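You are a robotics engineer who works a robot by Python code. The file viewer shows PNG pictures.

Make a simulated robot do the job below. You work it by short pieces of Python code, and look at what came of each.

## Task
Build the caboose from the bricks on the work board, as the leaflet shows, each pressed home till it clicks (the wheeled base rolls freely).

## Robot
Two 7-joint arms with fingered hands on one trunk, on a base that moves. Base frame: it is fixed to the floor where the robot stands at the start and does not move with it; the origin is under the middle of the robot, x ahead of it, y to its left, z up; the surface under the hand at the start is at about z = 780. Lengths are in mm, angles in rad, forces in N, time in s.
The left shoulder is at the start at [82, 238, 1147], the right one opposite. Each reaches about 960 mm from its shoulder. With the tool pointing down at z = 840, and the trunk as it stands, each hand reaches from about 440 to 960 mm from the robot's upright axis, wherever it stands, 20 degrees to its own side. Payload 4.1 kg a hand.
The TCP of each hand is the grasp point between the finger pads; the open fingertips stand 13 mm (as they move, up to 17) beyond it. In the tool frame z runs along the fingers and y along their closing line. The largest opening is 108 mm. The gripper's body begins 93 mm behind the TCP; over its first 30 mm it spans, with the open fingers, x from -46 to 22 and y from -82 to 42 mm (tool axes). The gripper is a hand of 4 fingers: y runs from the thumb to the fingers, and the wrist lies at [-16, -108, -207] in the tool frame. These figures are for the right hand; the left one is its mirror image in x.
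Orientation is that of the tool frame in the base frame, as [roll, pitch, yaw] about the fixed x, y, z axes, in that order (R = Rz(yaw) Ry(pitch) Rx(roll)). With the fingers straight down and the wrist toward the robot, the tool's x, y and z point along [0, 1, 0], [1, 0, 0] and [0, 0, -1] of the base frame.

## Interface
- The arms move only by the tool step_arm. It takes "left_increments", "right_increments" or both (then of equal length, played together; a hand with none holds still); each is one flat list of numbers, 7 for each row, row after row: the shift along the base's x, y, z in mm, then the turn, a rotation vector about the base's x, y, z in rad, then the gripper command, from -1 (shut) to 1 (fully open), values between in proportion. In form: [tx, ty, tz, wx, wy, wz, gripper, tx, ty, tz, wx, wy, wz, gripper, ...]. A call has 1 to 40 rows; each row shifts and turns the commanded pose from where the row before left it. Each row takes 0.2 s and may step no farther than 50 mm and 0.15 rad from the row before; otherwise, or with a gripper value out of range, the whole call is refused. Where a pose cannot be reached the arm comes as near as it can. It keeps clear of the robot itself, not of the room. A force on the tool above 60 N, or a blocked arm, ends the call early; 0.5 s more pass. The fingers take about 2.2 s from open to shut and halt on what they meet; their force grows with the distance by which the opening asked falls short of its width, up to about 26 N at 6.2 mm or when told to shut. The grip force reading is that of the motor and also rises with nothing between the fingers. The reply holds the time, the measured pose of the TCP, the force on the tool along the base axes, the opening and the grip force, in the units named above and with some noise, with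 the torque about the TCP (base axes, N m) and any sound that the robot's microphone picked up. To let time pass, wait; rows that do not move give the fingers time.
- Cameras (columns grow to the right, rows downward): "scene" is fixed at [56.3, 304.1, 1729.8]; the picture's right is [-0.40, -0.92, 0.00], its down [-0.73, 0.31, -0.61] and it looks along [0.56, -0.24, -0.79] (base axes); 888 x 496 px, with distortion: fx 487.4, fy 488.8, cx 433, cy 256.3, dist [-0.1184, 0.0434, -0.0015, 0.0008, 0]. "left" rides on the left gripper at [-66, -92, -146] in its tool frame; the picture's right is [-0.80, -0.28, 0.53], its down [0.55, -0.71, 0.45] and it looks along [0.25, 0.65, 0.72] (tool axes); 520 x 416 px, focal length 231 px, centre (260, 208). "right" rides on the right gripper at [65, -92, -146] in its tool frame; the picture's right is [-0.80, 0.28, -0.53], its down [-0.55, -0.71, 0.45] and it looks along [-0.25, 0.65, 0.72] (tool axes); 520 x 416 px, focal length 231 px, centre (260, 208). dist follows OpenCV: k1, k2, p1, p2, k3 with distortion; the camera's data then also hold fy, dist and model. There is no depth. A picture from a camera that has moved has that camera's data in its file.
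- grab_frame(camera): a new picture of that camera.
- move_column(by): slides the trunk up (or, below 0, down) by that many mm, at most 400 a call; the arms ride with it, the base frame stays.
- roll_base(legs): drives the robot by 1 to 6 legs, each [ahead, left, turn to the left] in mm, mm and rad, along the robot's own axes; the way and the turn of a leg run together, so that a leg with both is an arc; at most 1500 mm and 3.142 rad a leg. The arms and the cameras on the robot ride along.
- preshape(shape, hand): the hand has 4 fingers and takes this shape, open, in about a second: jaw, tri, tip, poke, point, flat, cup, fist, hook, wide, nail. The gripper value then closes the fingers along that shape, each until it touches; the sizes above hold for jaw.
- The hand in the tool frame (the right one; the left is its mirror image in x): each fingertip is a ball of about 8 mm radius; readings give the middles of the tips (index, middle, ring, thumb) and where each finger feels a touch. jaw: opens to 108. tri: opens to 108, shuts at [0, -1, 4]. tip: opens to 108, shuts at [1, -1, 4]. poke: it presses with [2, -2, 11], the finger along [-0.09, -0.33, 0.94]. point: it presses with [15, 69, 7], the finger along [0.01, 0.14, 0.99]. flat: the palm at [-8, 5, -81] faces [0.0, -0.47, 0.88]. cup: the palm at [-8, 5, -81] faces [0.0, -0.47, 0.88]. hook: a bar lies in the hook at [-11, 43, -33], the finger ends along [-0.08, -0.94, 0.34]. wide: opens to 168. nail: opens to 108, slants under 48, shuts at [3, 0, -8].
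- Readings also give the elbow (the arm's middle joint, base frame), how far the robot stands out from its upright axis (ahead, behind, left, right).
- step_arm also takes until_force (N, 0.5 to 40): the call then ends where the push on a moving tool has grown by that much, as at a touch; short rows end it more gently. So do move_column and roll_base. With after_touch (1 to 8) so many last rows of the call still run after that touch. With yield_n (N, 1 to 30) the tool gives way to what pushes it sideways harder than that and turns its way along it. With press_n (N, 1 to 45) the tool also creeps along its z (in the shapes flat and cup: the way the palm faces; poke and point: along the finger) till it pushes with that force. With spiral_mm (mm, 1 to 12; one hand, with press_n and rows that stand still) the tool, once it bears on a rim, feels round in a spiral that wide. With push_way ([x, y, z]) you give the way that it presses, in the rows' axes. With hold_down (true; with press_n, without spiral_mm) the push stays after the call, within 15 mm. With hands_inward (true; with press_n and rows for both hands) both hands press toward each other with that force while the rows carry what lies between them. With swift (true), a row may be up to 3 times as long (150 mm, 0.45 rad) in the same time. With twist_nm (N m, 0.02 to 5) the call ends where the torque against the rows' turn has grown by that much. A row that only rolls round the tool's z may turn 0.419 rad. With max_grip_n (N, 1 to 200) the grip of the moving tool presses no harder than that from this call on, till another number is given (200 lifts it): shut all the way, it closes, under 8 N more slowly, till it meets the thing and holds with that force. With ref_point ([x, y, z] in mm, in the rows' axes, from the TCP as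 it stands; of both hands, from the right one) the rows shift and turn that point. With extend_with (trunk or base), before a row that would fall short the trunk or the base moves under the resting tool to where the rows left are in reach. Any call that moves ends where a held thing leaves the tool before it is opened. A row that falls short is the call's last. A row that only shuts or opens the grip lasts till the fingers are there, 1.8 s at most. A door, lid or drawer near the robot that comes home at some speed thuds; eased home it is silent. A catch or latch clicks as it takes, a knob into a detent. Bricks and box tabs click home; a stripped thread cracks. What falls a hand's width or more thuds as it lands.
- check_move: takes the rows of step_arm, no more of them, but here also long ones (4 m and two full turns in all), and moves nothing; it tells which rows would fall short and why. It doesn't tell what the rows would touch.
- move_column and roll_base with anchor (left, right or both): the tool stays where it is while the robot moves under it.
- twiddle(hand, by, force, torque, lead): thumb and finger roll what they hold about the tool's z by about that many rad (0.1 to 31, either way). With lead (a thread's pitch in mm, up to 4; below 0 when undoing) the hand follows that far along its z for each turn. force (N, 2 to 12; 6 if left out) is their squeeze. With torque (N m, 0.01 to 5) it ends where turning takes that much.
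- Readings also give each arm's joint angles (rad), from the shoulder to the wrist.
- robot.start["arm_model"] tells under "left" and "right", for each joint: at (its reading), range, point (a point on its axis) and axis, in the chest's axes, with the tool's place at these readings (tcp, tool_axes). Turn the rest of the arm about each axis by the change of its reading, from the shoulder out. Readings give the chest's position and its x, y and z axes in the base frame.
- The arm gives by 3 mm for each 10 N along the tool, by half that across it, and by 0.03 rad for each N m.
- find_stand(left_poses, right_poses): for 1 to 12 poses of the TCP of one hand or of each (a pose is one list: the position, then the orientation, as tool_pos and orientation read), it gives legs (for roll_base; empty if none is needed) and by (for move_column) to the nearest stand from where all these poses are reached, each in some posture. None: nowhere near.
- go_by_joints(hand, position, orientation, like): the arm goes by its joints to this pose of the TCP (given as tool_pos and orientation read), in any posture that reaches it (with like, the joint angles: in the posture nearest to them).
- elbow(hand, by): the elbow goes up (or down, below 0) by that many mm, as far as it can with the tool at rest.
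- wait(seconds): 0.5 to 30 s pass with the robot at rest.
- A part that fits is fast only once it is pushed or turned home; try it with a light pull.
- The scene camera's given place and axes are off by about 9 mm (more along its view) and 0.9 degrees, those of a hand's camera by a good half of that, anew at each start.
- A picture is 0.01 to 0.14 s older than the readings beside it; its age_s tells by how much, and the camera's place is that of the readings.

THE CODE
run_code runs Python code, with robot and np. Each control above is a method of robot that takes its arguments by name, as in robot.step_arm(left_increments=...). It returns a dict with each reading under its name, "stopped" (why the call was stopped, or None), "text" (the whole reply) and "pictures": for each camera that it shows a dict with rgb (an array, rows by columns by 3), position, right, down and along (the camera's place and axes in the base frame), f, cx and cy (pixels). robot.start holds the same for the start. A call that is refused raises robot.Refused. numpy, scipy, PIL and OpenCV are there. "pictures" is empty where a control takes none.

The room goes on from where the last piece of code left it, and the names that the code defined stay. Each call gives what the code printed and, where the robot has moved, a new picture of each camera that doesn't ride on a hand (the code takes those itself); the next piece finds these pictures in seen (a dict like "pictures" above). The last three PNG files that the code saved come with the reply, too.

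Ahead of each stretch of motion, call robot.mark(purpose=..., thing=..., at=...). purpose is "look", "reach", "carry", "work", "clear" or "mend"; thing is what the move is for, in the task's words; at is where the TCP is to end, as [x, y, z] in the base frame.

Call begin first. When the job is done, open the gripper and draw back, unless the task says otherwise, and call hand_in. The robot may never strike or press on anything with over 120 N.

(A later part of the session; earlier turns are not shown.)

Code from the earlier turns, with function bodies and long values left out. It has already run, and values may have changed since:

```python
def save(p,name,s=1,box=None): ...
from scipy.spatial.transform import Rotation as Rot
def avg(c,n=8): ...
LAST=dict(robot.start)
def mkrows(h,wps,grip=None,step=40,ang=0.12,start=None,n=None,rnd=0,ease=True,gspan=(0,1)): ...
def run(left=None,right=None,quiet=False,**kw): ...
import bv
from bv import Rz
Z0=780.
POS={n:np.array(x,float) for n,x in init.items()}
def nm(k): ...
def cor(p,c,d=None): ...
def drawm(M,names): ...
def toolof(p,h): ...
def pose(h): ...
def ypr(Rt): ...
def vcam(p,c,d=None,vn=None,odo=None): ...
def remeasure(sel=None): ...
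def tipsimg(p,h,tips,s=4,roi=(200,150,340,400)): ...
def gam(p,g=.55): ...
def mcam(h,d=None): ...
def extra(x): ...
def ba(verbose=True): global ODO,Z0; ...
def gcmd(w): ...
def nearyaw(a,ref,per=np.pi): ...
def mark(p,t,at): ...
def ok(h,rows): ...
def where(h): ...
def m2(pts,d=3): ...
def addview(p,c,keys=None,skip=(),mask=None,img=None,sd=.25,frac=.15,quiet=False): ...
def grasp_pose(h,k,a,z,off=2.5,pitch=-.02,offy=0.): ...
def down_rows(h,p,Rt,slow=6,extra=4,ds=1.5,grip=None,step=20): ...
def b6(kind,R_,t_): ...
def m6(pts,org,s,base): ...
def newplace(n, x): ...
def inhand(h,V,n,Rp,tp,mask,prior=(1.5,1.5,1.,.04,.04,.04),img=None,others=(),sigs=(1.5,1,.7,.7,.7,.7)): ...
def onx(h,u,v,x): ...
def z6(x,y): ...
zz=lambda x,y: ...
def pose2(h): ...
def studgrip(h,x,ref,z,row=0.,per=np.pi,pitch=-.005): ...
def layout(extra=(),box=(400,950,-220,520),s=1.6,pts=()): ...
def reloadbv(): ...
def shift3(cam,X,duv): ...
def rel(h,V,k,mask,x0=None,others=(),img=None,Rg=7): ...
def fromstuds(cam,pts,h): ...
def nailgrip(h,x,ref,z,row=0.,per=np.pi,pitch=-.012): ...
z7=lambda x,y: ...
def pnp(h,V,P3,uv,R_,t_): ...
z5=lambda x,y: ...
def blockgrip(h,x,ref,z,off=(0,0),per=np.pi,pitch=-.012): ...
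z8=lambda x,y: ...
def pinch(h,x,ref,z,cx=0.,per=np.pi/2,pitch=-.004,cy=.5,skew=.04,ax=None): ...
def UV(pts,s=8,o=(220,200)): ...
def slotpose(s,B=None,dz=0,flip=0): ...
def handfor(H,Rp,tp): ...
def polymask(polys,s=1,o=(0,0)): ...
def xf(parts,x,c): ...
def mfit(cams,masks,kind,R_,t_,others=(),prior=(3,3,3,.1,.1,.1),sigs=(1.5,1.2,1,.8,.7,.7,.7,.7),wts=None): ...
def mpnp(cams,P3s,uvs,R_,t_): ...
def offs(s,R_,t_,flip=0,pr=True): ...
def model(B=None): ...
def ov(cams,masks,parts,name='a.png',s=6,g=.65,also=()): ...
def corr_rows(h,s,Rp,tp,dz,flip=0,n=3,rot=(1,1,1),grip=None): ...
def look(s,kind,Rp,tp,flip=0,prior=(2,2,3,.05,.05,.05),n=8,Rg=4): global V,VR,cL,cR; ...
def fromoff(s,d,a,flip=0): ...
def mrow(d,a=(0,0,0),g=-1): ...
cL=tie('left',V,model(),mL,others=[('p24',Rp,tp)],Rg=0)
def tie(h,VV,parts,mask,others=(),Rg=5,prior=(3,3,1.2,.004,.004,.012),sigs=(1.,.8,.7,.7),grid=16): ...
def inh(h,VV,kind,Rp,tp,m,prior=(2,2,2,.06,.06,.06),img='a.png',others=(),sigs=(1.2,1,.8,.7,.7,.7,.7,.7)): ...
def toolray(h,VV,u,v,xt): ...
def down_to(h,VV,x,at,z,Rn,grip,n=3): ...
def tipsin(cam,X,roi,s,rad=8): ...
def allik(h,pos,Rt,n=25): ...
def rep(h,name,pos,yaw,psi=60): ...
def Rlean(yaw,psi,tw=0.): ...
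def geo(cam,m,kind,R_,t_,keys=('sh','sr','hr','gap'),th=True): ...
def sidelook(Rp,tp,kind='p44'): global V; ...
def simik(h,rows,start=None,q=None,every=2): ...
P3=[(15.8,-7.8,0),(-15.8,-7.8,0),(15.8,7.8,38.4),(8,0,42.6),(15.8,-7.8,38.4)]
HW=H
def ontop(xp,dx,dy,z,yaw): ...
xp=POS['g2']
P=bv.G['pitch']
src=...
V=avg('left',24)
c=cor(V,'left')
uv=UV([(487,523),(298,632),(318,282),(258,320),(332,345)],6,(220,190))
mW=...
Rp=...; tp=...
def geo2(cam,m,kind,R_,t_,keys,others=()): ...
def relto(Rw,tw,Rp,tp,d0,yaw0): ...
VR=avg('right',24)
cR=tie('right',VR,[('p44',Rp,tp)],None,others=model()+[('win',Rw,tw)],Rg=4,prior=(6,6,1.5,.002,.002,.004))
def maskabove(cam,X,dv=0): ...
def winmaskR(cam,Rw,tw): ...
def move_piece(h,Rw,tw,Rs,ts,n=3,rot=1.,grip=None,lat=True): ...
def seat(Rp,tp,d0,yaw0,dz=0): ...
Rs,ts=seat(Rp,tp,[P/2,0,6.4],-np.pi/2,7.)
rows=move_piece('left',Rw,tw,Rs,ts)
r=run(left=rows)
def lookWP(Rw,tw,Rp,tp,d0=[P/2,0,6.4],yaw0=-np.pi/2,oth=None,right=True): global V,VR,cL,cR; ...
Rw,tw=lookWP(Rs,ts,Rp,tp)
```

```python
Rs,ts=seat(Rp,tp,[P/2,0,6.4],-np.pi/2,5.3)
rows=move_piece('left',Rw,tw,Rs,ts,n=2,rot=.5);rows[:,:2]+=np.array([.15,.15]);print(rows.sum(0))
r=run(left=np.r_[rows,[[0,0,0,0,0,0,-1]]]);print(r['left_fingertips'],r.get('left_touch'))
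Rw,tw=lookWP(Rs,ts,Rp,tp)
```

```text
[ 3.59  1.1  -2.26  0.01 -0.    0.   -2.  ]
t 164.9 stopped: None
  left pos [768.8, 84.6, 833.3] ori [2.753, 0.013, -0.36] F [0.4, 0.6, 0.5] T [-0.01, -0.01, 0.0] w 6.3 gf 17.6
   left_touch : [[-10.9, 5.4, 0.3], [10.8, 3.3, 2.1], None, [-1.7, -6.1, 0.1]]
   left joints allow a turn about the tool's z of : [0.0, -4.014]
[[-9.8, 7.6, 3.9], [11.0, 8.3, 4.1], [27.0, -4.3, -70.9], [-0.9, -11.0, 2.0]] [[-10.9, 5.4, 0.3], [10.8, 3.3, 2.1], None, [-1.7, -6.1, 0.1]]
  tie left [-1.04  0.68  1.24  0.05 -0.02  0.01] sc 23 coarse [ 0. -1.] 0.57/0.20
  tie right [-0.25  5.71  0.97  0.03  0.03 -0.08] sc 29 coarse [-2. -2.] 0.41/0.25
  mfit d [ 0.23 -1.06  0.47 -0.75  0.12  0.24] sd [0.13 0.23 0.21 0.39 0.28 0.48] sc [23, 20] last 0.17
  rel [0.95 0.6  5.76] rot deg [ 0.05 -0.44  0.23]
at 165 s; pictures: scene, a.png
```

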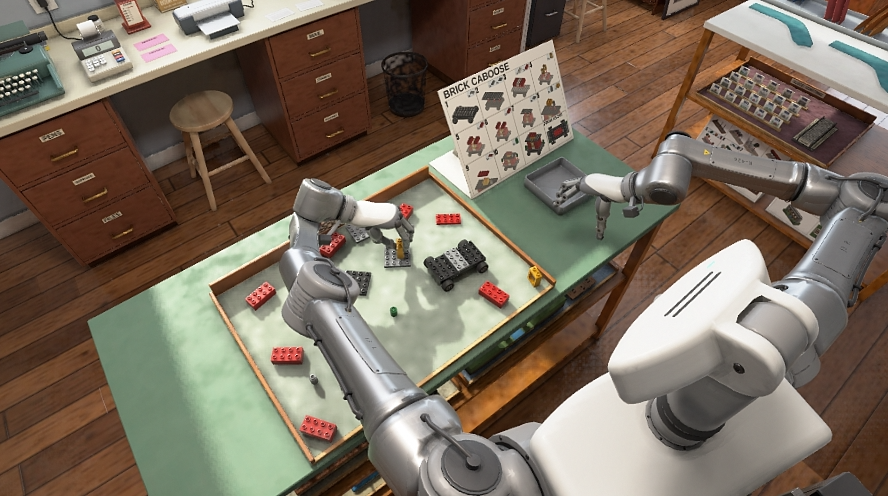

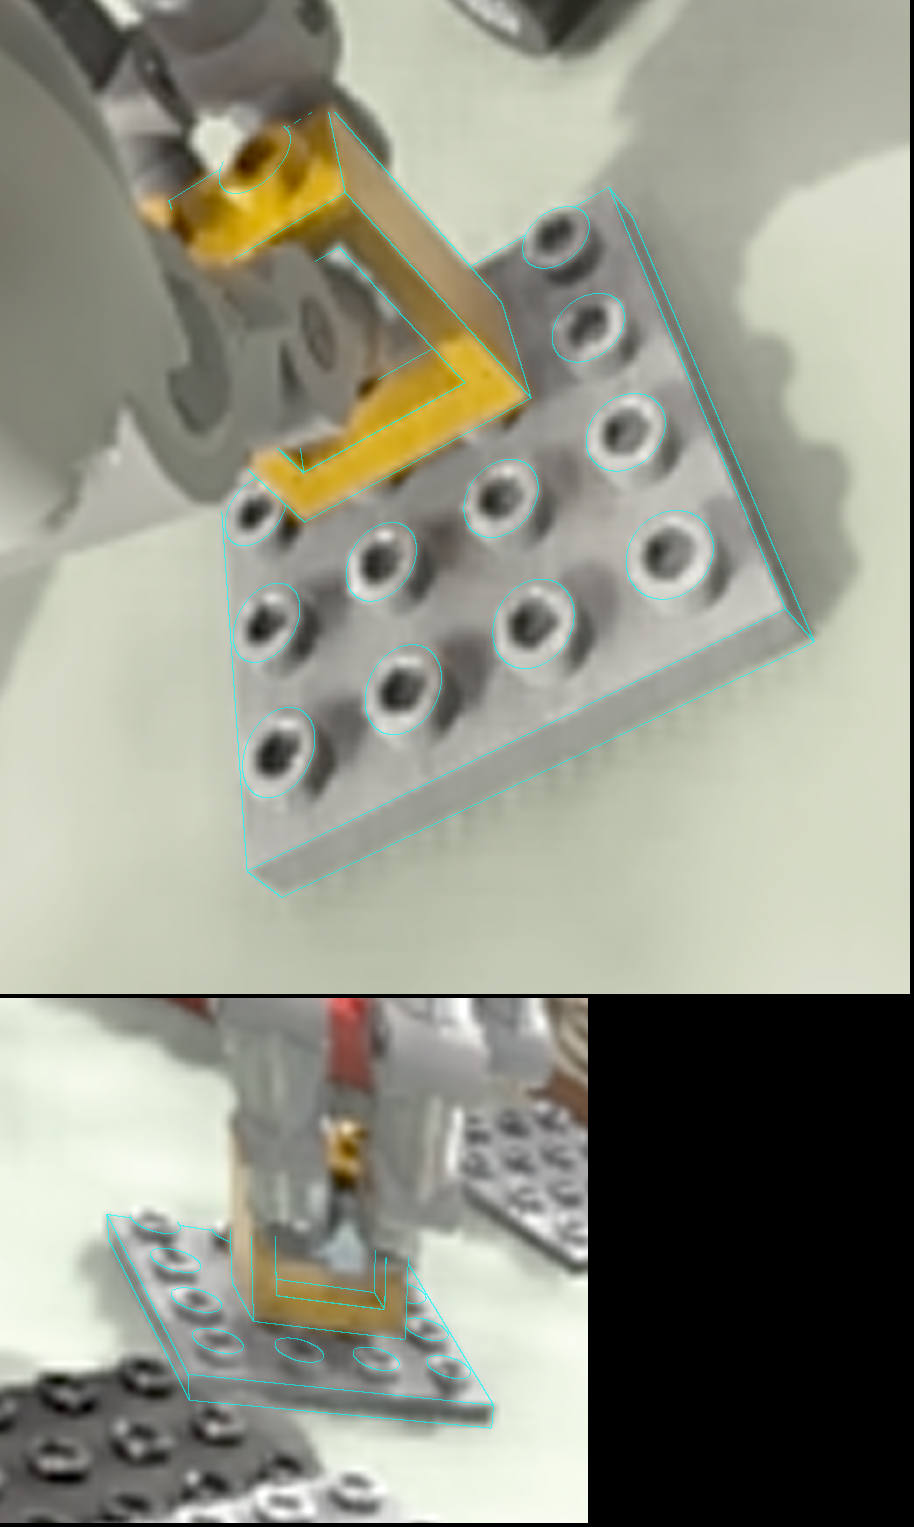

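```python
mark('work','window (temporary handle for the 4x4 plate)',[768,85,827])
d=-(Rp@np.array([.95,.6,0]))*.8
r=run(left=[[d[0],d[1],-.6,0,0,0,-1]]+[[0,0,0,0,0,0,-1]]*5,press_n=4,push_way=[0,0,-1]);print(r['left_fingertips'],r.get('left_touch'))
Rw,tw=lookWP(*seat(Rp,tp,[P/2,0,6.4],-np.pi/2,2.5),Rp,tp)
```

```text
t 166.6 stopped: None
  left pos [769.0, 85.9, 824.2] ori [2.753, 0.013, -0.36] F [-0.5, 0.7, -0.1] T [-0.03, 0.0, 0.0] w 1.2 gf 17.7
   left_mean force : [0.09, 0.1, 0.5]
   left_touch : [[-10.7, 6.9, 3.8], [10.2, 5.0, 0.6], None, [-2.3, -0.3, 0.3]]
   right_mean force : [0.09, 0.07, -0.08]
   left joints allow a turn about the tool's z of : [0.0, -4.014]
[[-8.4, 4.9, 3.9], [9.0, 4.5, 3.2], [27.0, -4.3, -70.9], [-2.9, -3.4, 0.6]] [[-10.7, 6.9, 3.8], [10.2, 5.0, 0.6], None, [-2.3, -0.3, 0.3]]
  tie left [1.84 3.73 0.72 0.03 0.07 0.99] sc 15 coarse [0. 4.] 0.28/0.12
  tie right [-3.53 -7.38  0.39  0.03  0.02  0.68] sc 30 coarse [1. 3.] 0.48/0.29
  mfit d [-0.31  0.83  1.74  0.34 -0.8   6.41] sd [0.32 0.53 0.42 1.17 0.88 1.23] sc [29, 31] last 0.58
  rel [-0.65 -0.57  4.25] rot deg [0.56 0.91 6.41]
at 167 s; pictures: scene, a.png
```

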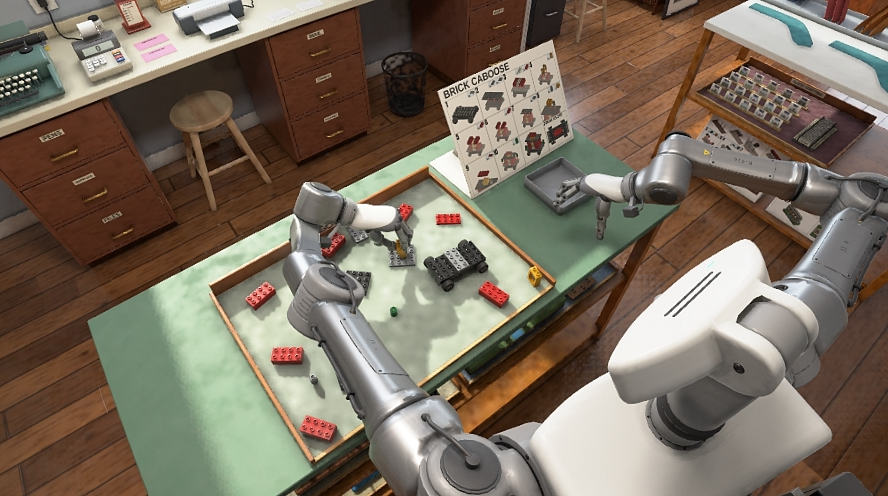

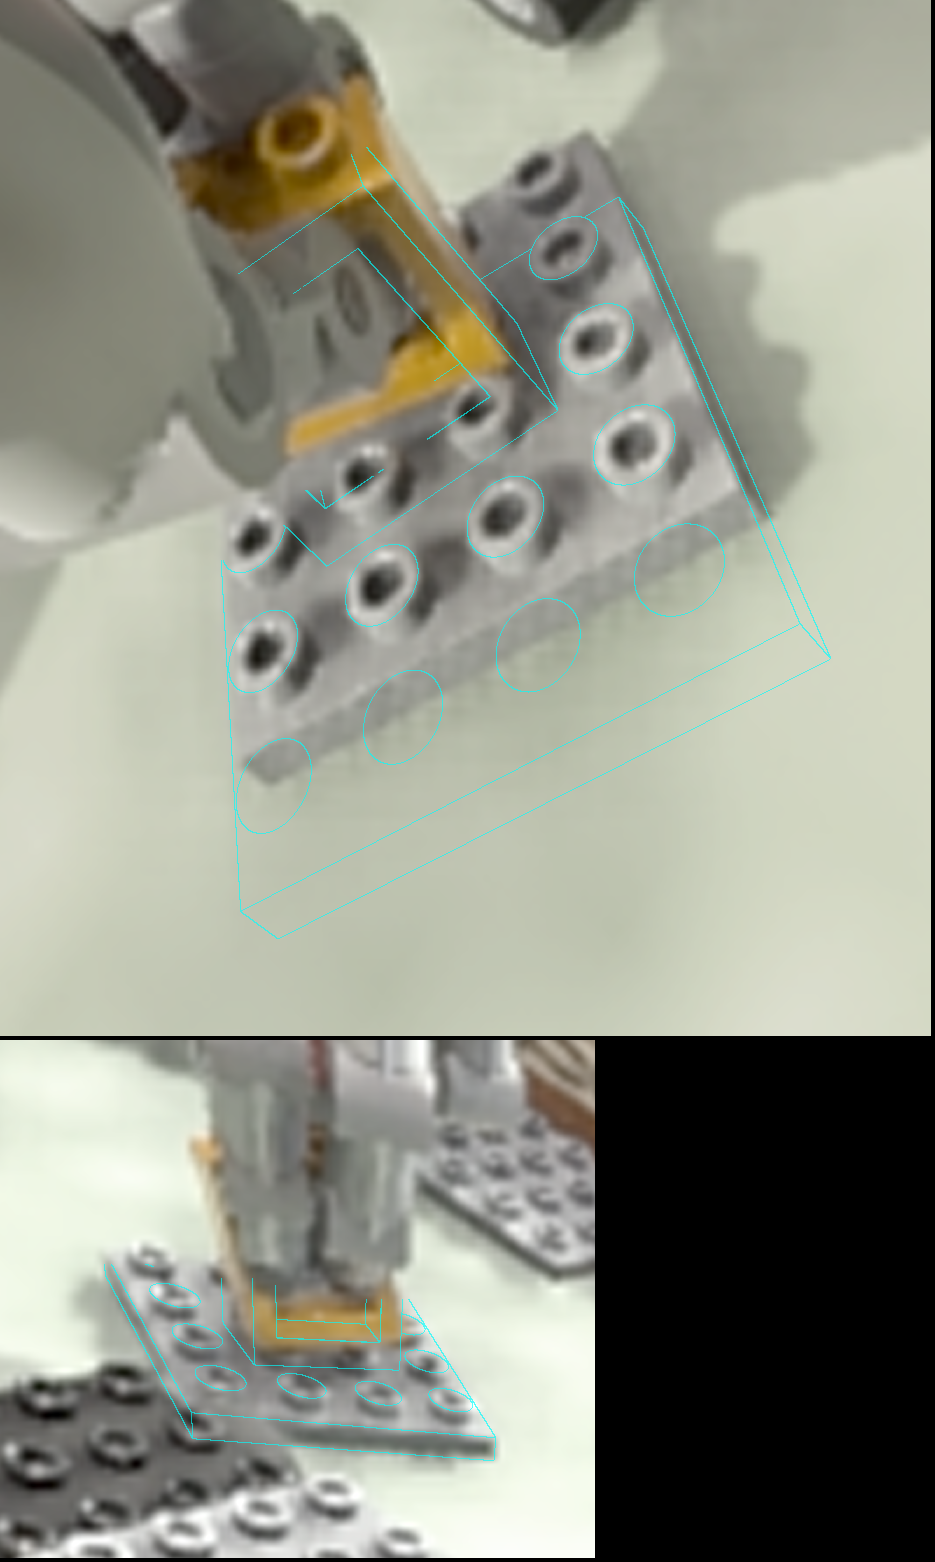

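```python
V=avg('left',24);VR=avg('right',24);p,Rt=toolof(V,'left');c=cor(V,'left')
save(gam(V,.8),'l.png',9,(235,205,355,335));save(gam(VR,.8),'r.png',12,(65,45,145,120))
S=avg('scene',8);save(gam(S,.8),'s.png',14,(370,215,435,280))
```

```text
at 167 s; pictures: l.png, r.png, s.png
```

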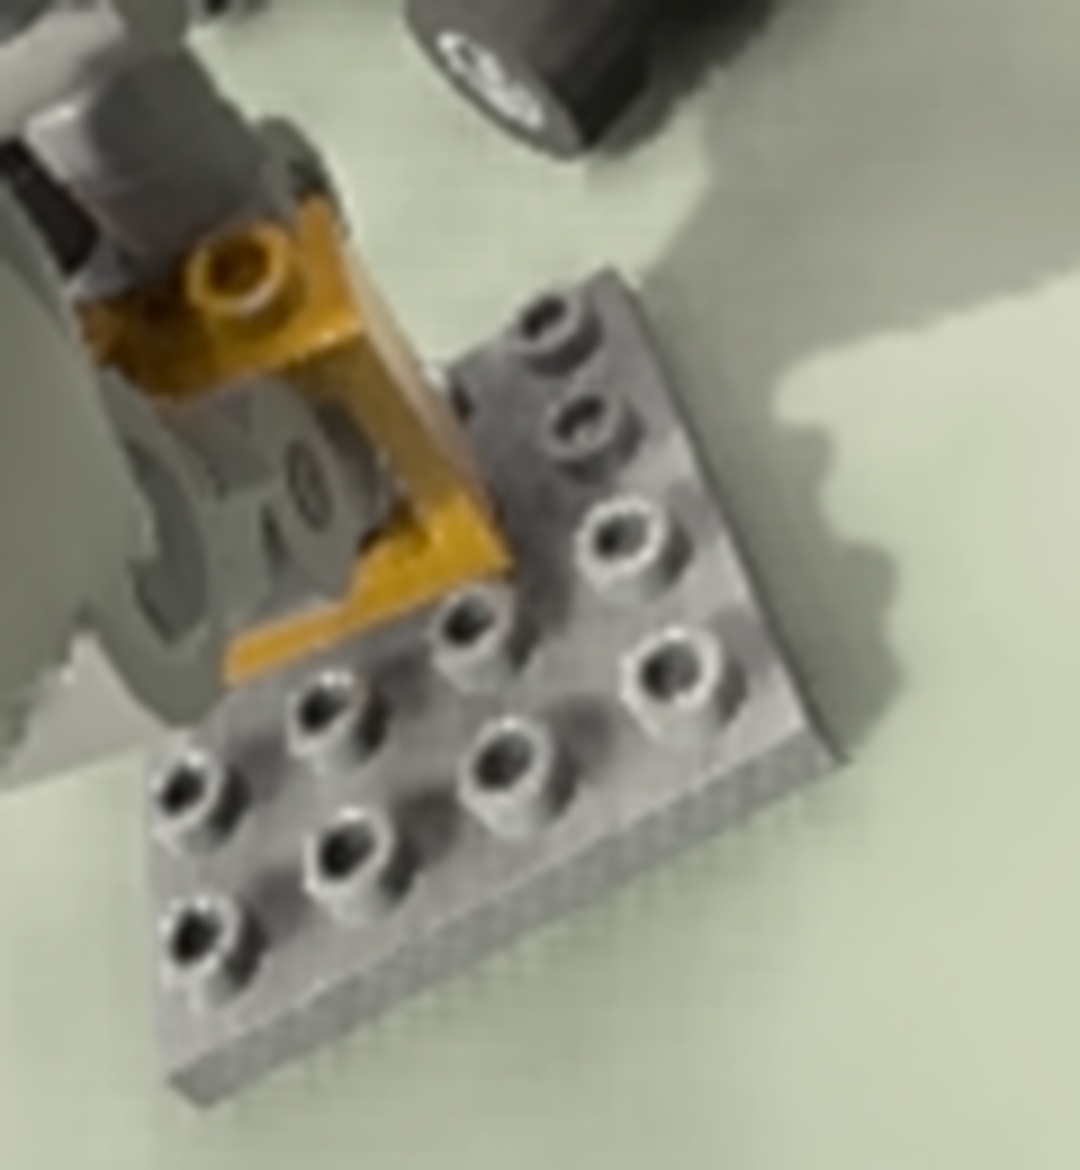

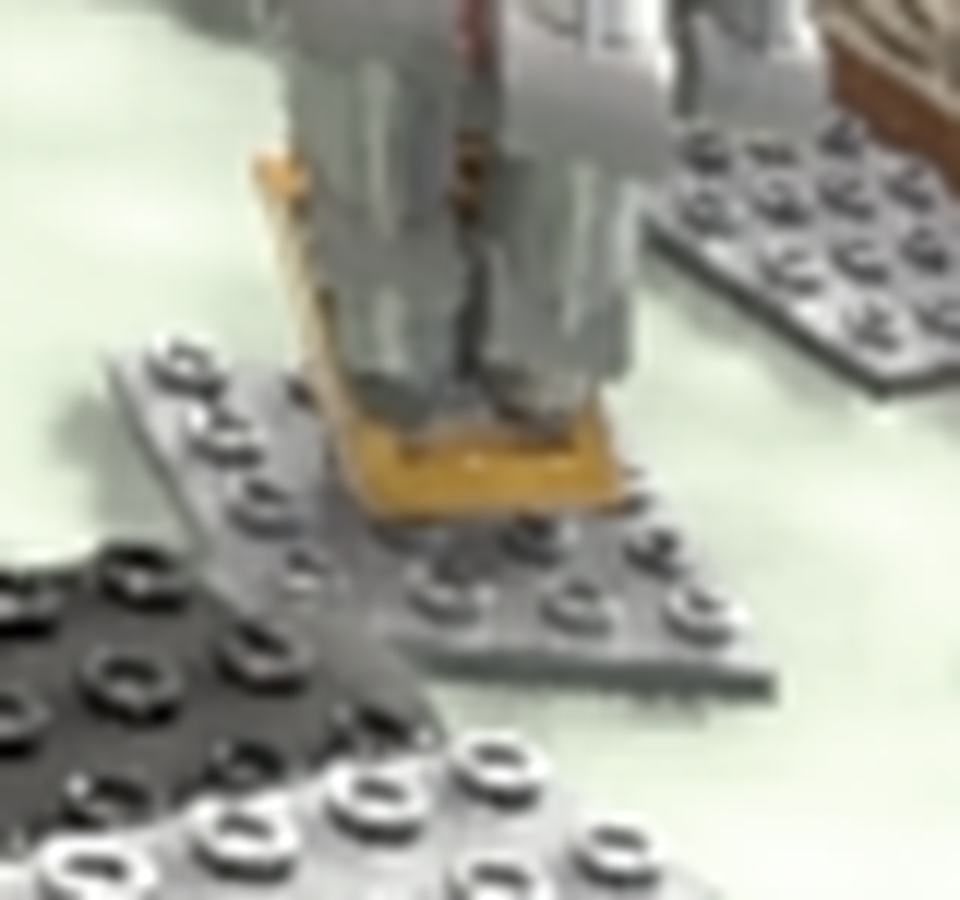

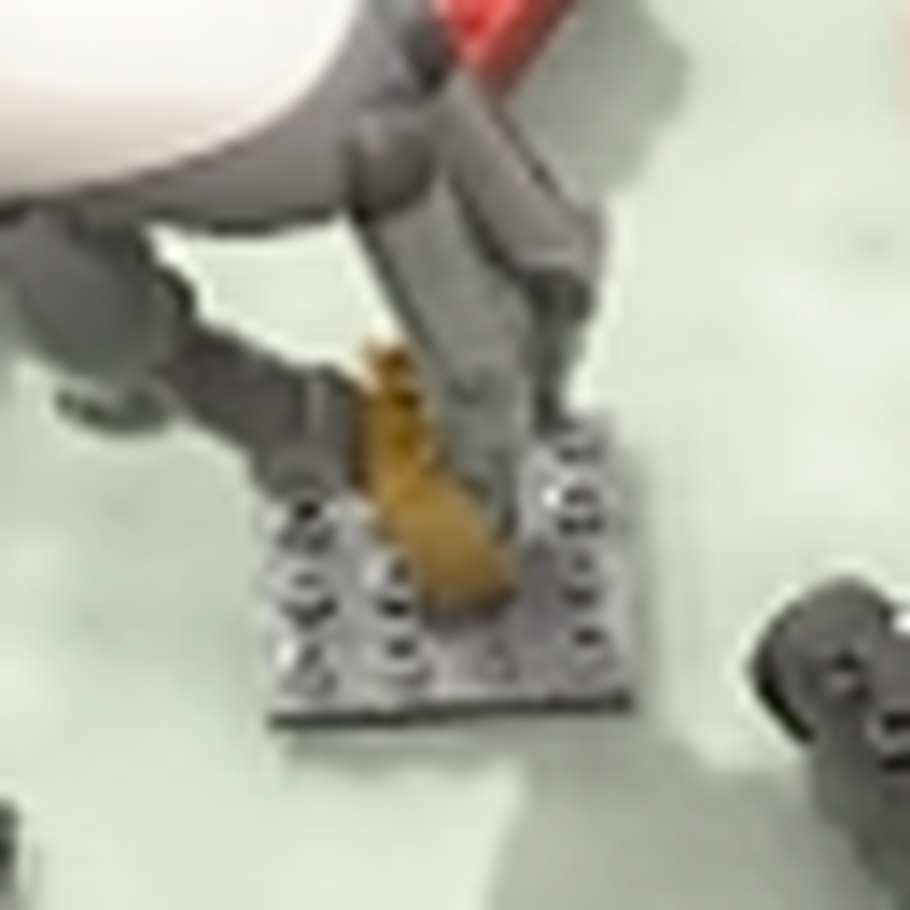

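```python
o=(235,205)
Rp,tp=pnp('left',V,[(-24,24,10.6),(-24,8,10.6),(-24,-8,10.6),(-24,-24,10.6),(-8,24,10.6),(-8,-24,10.6),(8,-24,10.6),(24,-24,10.6),(31.8,-31.8,6.4),(-31.8,-31.8,0),(-31.8,31.8,0)],UV([(197,937),(347,855),(507,765),(673,672),(187,790),(620,537),(585,425),(545,325),(610,266),(848,762),(205,1108)],9,o),Rp,tp)
Rw,tw=pnp('left',V,P3,UV([(515,572),(228,688),(322,198),(243,265),(362,325)],9,o),Rt@Rz(0)@HW[0],tw)
mW=polymask([[(0,0),(200,0),(350,170),(300,195),(80,290),(100,360),(170,405),(290,375),(385,430),(390,520),(350,595),(225,645),(215,720),(140,740),(0,810)]],9,o)
mW[:,:236]=1
Rp,tp=mfit([c],[mW],'p44',Rp,tp,others=[('win',Rw,tw)],prior=(4,4,3,.03,.03,.03));print(tp,Rot.from_matrix(Rp).as_euler('xyz',degrees=True))
cR=tie('right',VR,[('p44',Rp,tp)],polymask([[(250,100),(280,0),(700,0),(650,400),(600,390),(560,440),(350,420)]],12,(65,45)),others=model()+[('win',Rw,tw)],Rg=4,prior=(6,6,1.5,.002,.002,.02),grid=12)
mR=polymask([[(300,200),(280,0),(700,0),(650,400),(600,390),(560,440),(350,420)]],12,(65,45))
Rw,tw=mfit([c,cR],[mW,mR],'win',Rw,tw,others=[('p44',Rp,tp)],prior=(4,4,4,.1,.1,.1),sigs=(2,1.5,1.2,1,1,.8,.7,.7,.7,.7))
relto(Rw,tw,Rp,tp,[P/2,0,6.4],-np.pi/2);ov([c,cR],[mW,mR],[('win',Rw,tw),('p44',Rp,tp)],s=6)
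HW=(Rt.T@Rw,(tw-p)@Rt);print(HW[1],np.degrees(np.cross([0,0,-1],HW[0][:,2])),(np.array(LAST['left_fingertips'])[[0,1,3]]-HW[1])@HW[0])
```

```text
pnp res 0.8791250998380633
pnp res 0.567833163728892
  mfit d [ 0.    0.9   1.43 -0.58  0.13 -0.25] sd [0.06 0.16 0.14 0.17 0.15 0.14] sc [24] last 0.02
[770.11  81.44 788.24] [   0.15   -0.4  -109.15]
  tie right [ 0.63  6.51 -0.35  0.05  0.02 -0.46] sc 30 coarse [-2. -2.] 0.54/0.29
  mfit d [ 0.24  3.12  4.55 -4.27  0.29  0.09] sd [0.21 0.37 0.34 0.49 0.36 0.65] sc [19, 28] last 0.39
  rel [-0.41  3.03  5.07] rot deg [  9.93 -12.21  -1.29]
[ 5.51  0.26 25.24] [ 9.47 10.83  0.  ] [[ 9.51  1.16 24.05]
 [-7.68  0.32 21.38]
 [ 3.93 -7.68 24.84]]
at 167 s; pictures: a.png
```

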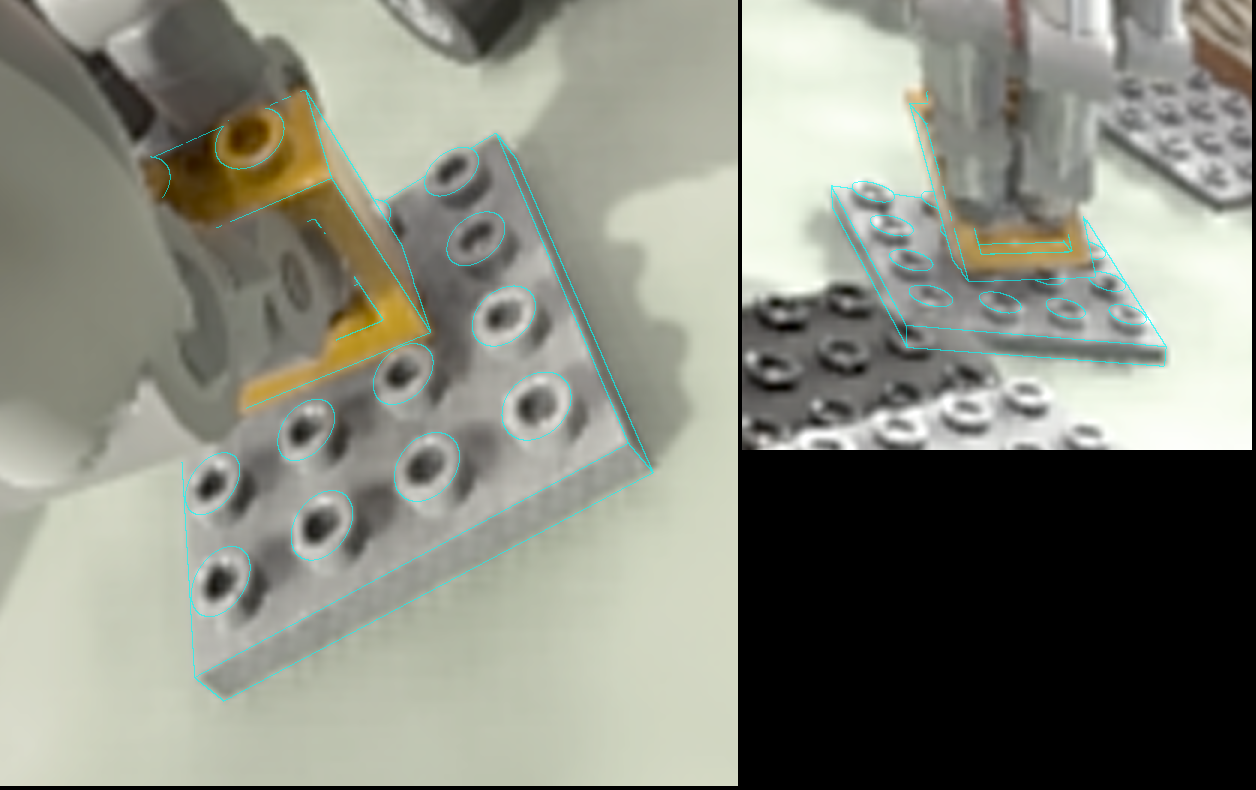

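```python
mark('mend','window (temporary handle for the 4x4 plate)',[768,75,822])
tp[2]=788.6;Rp=Rz(np.arctan2(Rp[1,0],Rp[0,0]))
p,Rt=pose('left');Rw,tw=Rt@HW[0],p+Rt@HW[1]
Rs,ts=seat(Rp,tp,[P/2,0,6.4],-np.pi/2,8.5)
ph,Rh=handfor(HW,Rs,ts);print(ph,ypr(Rh))
rows=mkrows('left',[(p+[0,0,6],Rt),(ph,Rh)],start=(p,Rt),step=6,ang=.08);print(len(rows),ok('left',rows))
r=run(left=np.r_[rows,[[0,0,0,0,0,0,-1]]]);print(r['left_fingertips'],r.get('left_touch'))
def winmaskR(cam,Rw,tw): return maskabove(cam,np.array([[-14,8,12],[14,8,12]])@Rw.T+tw)
Rw,tw=lookWP(Rs,ts,Rp,tp)
```

```text
[768.22  78.43 828.93] [-108.05  -10.89   -9.69]
6 True
t 168.5 stopped: None
  left pos [769.5, 79.5, 830.7] ori [2.981, 0.19, -0.311] F [0.3, -0.9, -0.2] T [0.04, 0.02, -0.03] w 0.0 gf 13.3
   left_touch : [[-10.9, 5.1, 2.5], [10.4, 4.9, 4.8], None, [-2.2, -2.1, 0.0]]
   left joints allow a turn about the tool's z of : [0.0, -1.571]
[[-9.0, 3.2, 3.7], [9.0, 4.5, 3.2], [27.0, -4.3, -70.9], [-2.8, -3.6, 1.4]] [[-10.9, 5.1, 2.5], [10.4, 4.9, 4.8], None, [-2.2, -2.1, 0.0]]
  tie left [ 0.36  2.4  -0.74  0.02  0.14 -0.07] sc 24 coarse [1. 3.] 0.53/0.19
  tie right [ 0.86  6.54 -0.86  0.05  0.01  0.06] sc 28 coarse [-2. -2.] 0.64/0.34
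  mfit d [ 1.6   0.04  4.12 -3.59  1.71 -1.27] sd [0.19 0.28 0.32 0.37 0.31 0.61] sc [23, 18] last 0.07
  rel [-0.56  1.5  12.62] rot deg [-0.44 -3.96 -1.27]
at 169 s; pictures: scene, a.png
```

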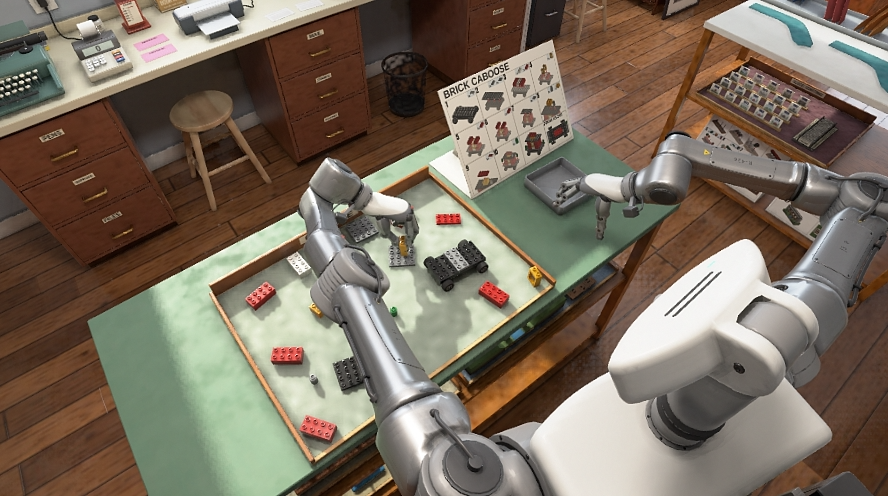

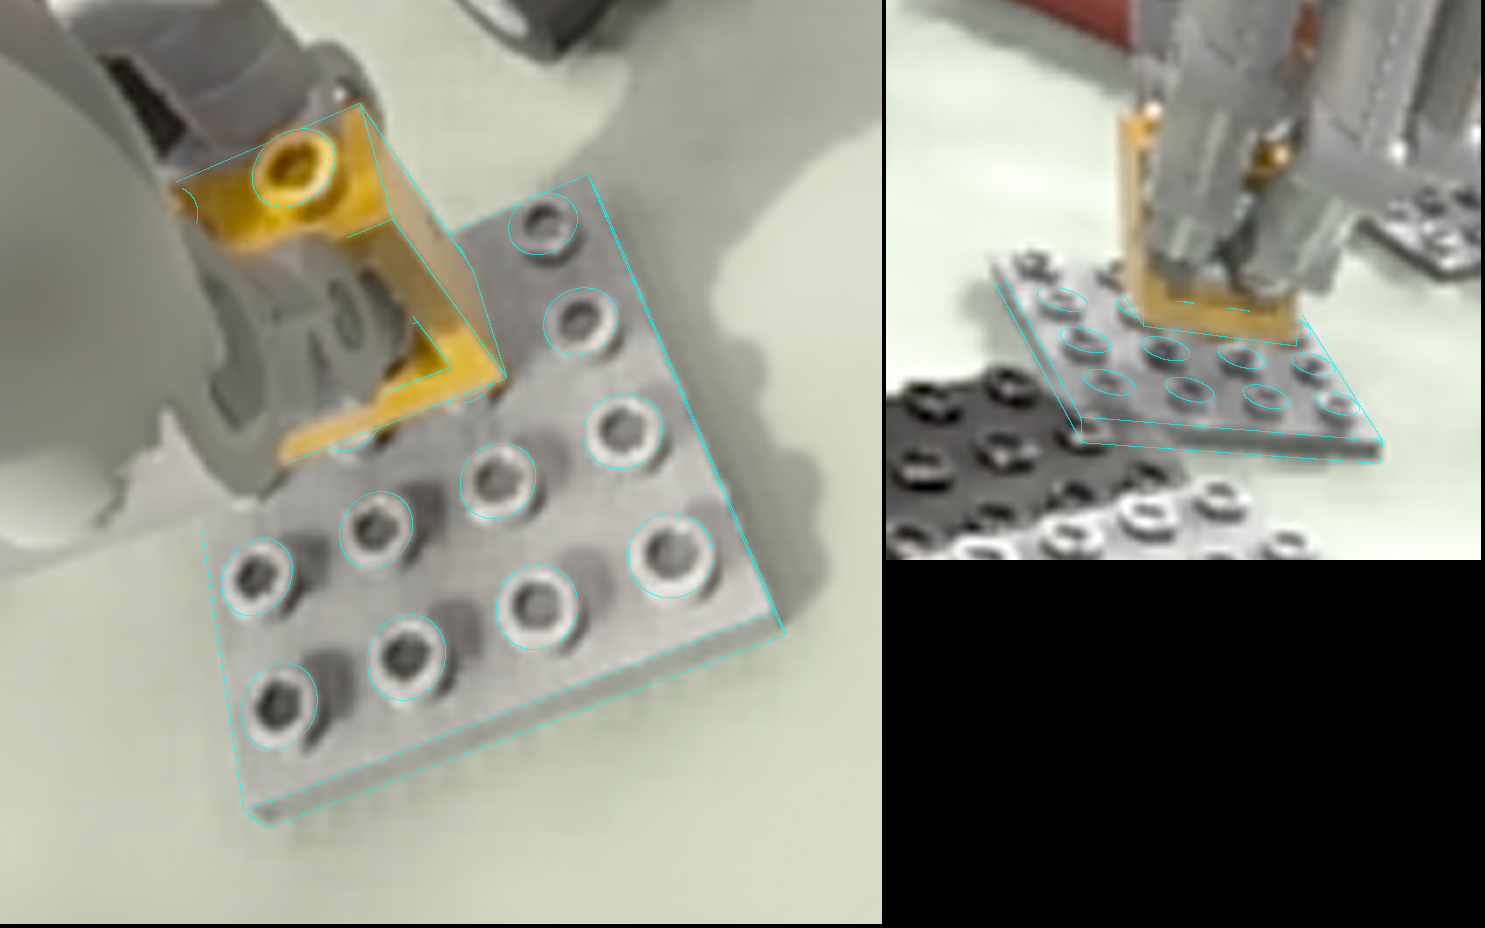

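```python
Rs,ts=seat(Rp,tp,[P/2,0,6.4],-np.pi/2,6.2)
rows=move_piece('left',Rw,tw,Rs,ts,n=3,rot=.9);rows[0,:3]+=[.5,.4,.7];print(rows.sum(0))
r=run(left=np.r_[rows,[[0,0,0,0,0,0,-1]]]);print(r['left_fingertips'],r.get('left_touch'))
Rw,tw=lookWP(Rs,ts,Rp,tp)
```

```text
[-1.78 -0.87 -5.47  0.06 -0.03  0.02 -3.  ]
t 169.8 stopped: None
  left pos [766.9, 79.2, 823.9] ori [3.043, 0.181, -0.277] F [0.2, 0.2, 0.0] T [-0.02, 0.0, -0.02] w 0.0 gf 12.5
   left_touch : [[-10.9, 3.7, 4.3], [10.7, 6.4, 3.8], None, [-2.1, -1.5, -1.0]]
   left joints allow a turn about the tool's z of : [0.0, -1.396]
[[-9.0, 3.2, 3.7], [8.2, 3.7, 3.9], [27.0, -4.3, -70.9], [-1.5, -4.1, 2.3]] [[-10.9, 3.7, 4.3], [10.7, 6.4, 3.8], None, [-2.1, -1.5, -1.0]]
  tie left [ 0.28  2.94 -0.3   0.1  -0.04  0.09] sc 26 coarse [2. 3.] 0.52/0.17
  tie right [ 1.14  6.95 -1.23  0.03  0.02 -0.05] sc 30 coarse [-2. -2.] 0.50/0.31
  mfit d [-1.24  2.08 -0.19  3.49  0.33 -1.52] sd [0.24 0.29 0.36 0.54 0.44 0.83] sc [27, 16] last 0.12
  rel [-1.56 -1.86  6.01] rot deg [-1.46  3.19 -1.52]
at 170 s; pictures: scene, a.png
```

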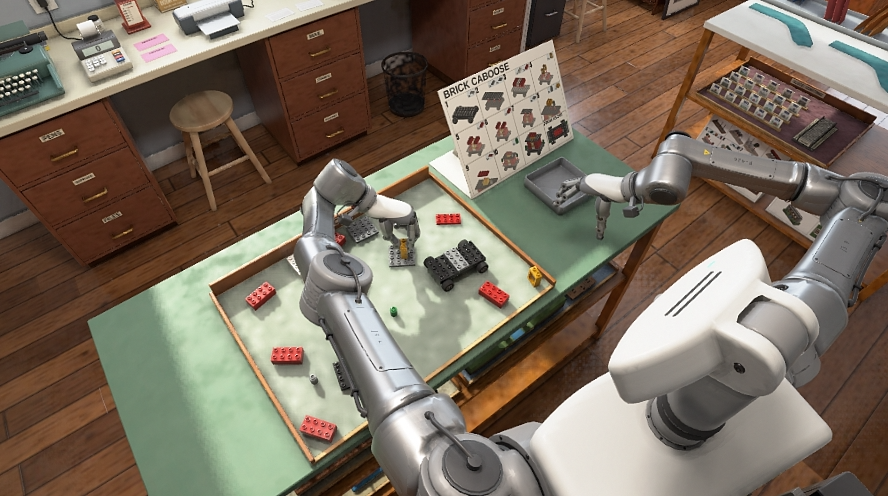

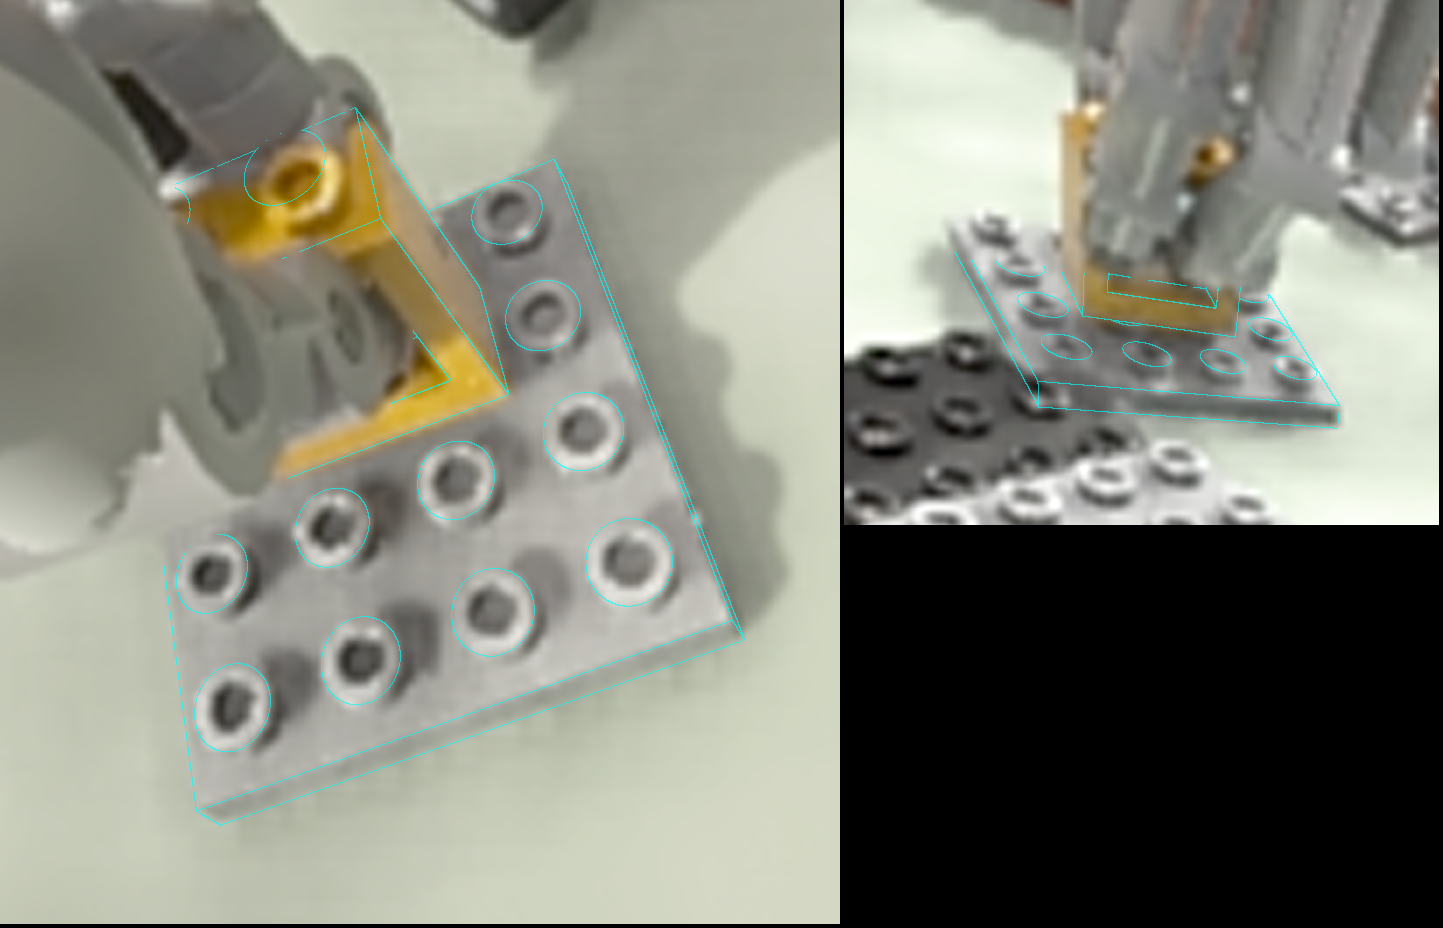

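```python
save(gam(V,.8),'l.png',10,(235,205,335,305));save(gam(VR,.8),'r.png',14,(75,50,135,115))
```

```text
at 170 s; pictures: l.png, r.png
```

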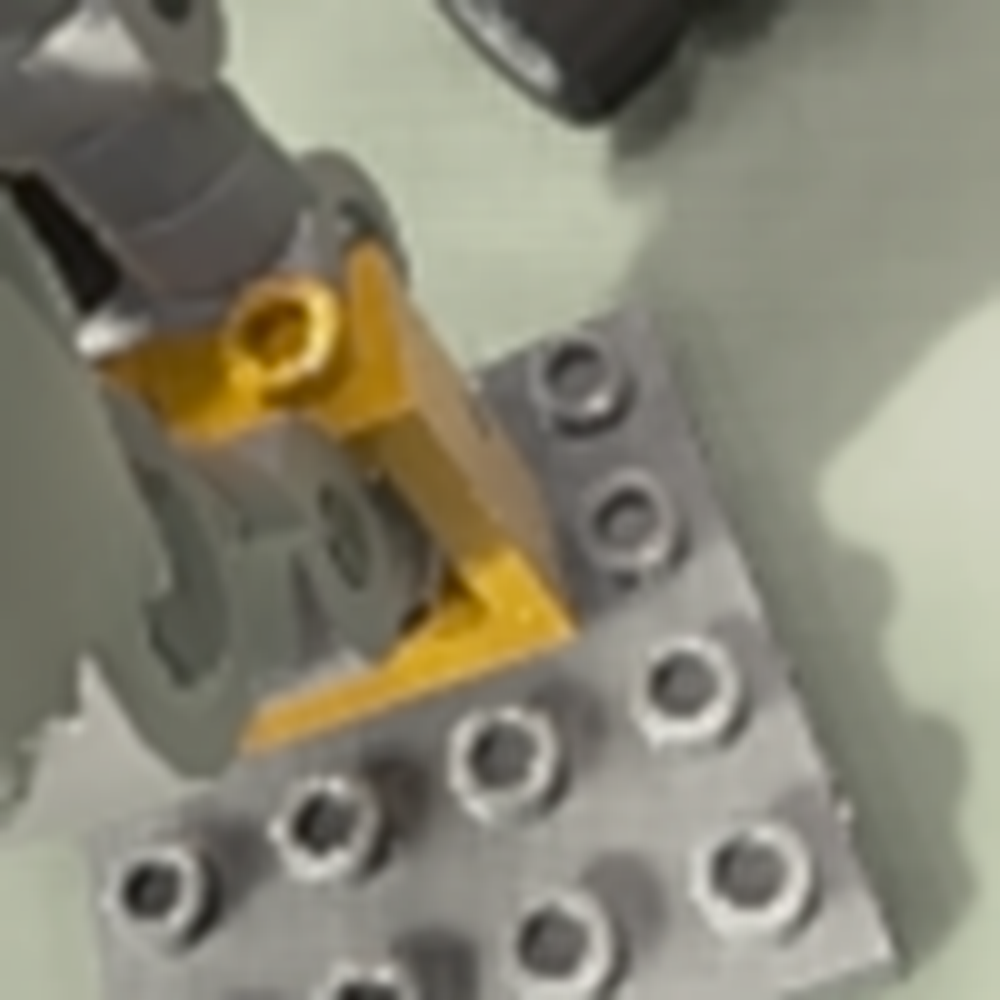

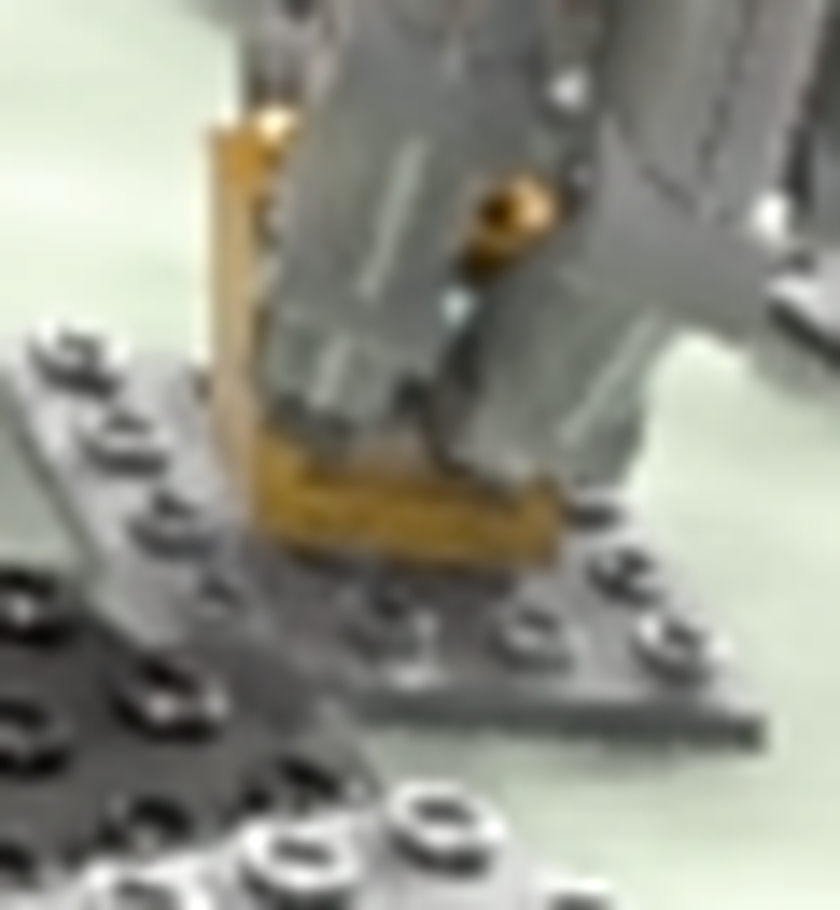

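```python
import inspect
print(POS)
print(pose('left'), pose('right'))
print(LAST['text'] if 'text' in LAST else LAST.keys())
```

```text
{'base': array([684.3 , -17.8 ,  -1.42]), 'g1': array([889.01, 148.94,  -1.39]), 'g2': array([772.5 ,  96.  ,  -1.93]), 'k1': array([737.59, 215.11,  -2.09]), 'k2': array([526.59, 293.75,  -1.59]), 'w': array([837.47, 325.93,  -2.85]), 'r1': array([866.05, 232.63,  -0.96]), 'r2': array([887.6 ,  38.89,  -0.87]), 'r3': array([574.85, -63.96,  -2.69]), 'r4': array([434.37, 390.81,  -2.27]), 'rp': array([832.14, -67.55,  -1.94]), 'w2': array([ 574.09, -170.74,   -3.11]), 'r5': array([786.08, 430.74,  -1.1 ]), 'r6': array([612.72, 407.95,  -1.93]), 'g3': array([672.75, 368.52,  -1.86]), 'y': array([699.32, 312.12,  -1.08]), 'w1': array([754.66, 359.22,   2.79]), 'gr1': array([623.81, 161.66,  -0.  ]), 'gr2': array([469.93, 235.85,   0.  ]), 'ch': array([538.32, 371.2 ,   0.  ]), 'g3@0': array([693.3 , 433.44,  -1.94]), 'g3@1': array([685.31, 393.47,  -1.78]), 'g3@2': array([683.  , 385.73,  -1.88]), 'y@3': array([694.91, 325.38,  -1.42]), 'y@4': array([693.93, 321.52,  -1.35]), 'g3@5': array([675.52, 373.01,  -1.76]), 'g3@6': array([669.72, 354.16,  -1.51]), 'g3@7': array([666.  , 366.53,  -1.6 ]), 'g3@8': array([667.  , 367.55,  -2.01])}
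(array([767.  ,  79.01, 823.11]), array([[ 0.95, -0.26, -0.2 ],
       [-0.27, -0.96, -0.04],
       [-0.18,  0.1 , -0.98]])) (array([ 612.43, -289.64,  918.11]), array([[-0.29,  0.95,  0.08],
       [ 0.95,  0.27,  0.16],
       [ 0.13,  0.12, -0.98]]))
time: 169.8
left_tool_pos: [766.9, 79.2, 823.9]
left_orientation: [3.043, 0.181, -0.277]
left_wrist_force: [0.2, 0.2, 0.0]
left_ft_torque: [-0.02, 0.0, -0.02]
left_grip_width: 0.0
left_grip_force: 12.5
left_shape: tri
left_fingertips: [[-9.0, 3.2, 3.7], [8.2, 3.7, 3.9], [27.0, -4.3, -70.9], [-1.5, -4.1, 2.3]]
left_touch: [[-10.9, 3.7, 4.3], [10.7, 6.4, 3.8], -, [-2.1, -1.5, -1.0]]
left_joint angles: [1.367, 0.431, -1.803, 0.436, -0.379, 1.473, 1.391]
left_elbow: [527.9, 274.6, 1083.9]
right_tool_pos: [612.6, -289.7, 919.0]
right_orientation: [3.019, -0.126, 1.866]
right_wrist_force: [-0.2, -0.3, 0.4]
right_ft_torque: [0.01, 0.01, 0.0]
right_grip_width: 107.6
right_grip_force: 0.1
right_shape: jaw
right_fingertips: [[9.5, 61.4, 4.8], [-9.2, 62.2, 4.7], [-27.8, 61.8, 0.0], [-6.6, -61.1, 2.4]]
right_joint angles: [0.721, 1.511, -0.749, 2.053, -1.878, 0.764, -2.538]
right_elbow: [263.4, -600.5, 1154.4]
left joints allow a turn about the tool's z of: [0.0, -1.396]
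trunk travel left (down, up): [-647.0, 293.0]
robot x, y, heading: [61.3, 2.4, -0.007]
stands out: [838.0, 289.0, 353.0, 677.0]
chest position: [67.6, -0.9, 1140.4]
chest axes: [[1.0, -0.0018, -0.0045], [0.0018, 1.0, 0.0013], [0.0045, -0.0013, 1.0]]
at 170 s; pictures: none, as the robot has not moved
```

```python
VL=avg('left'); VR=avg('right'); VS=avg('scene')
save(VL,'a.png',2); save(VR,'b.png',2); save(VS,'c.png',1.5)
```

```text
at 170 s; pictures: a.png, b.png, c.png
```

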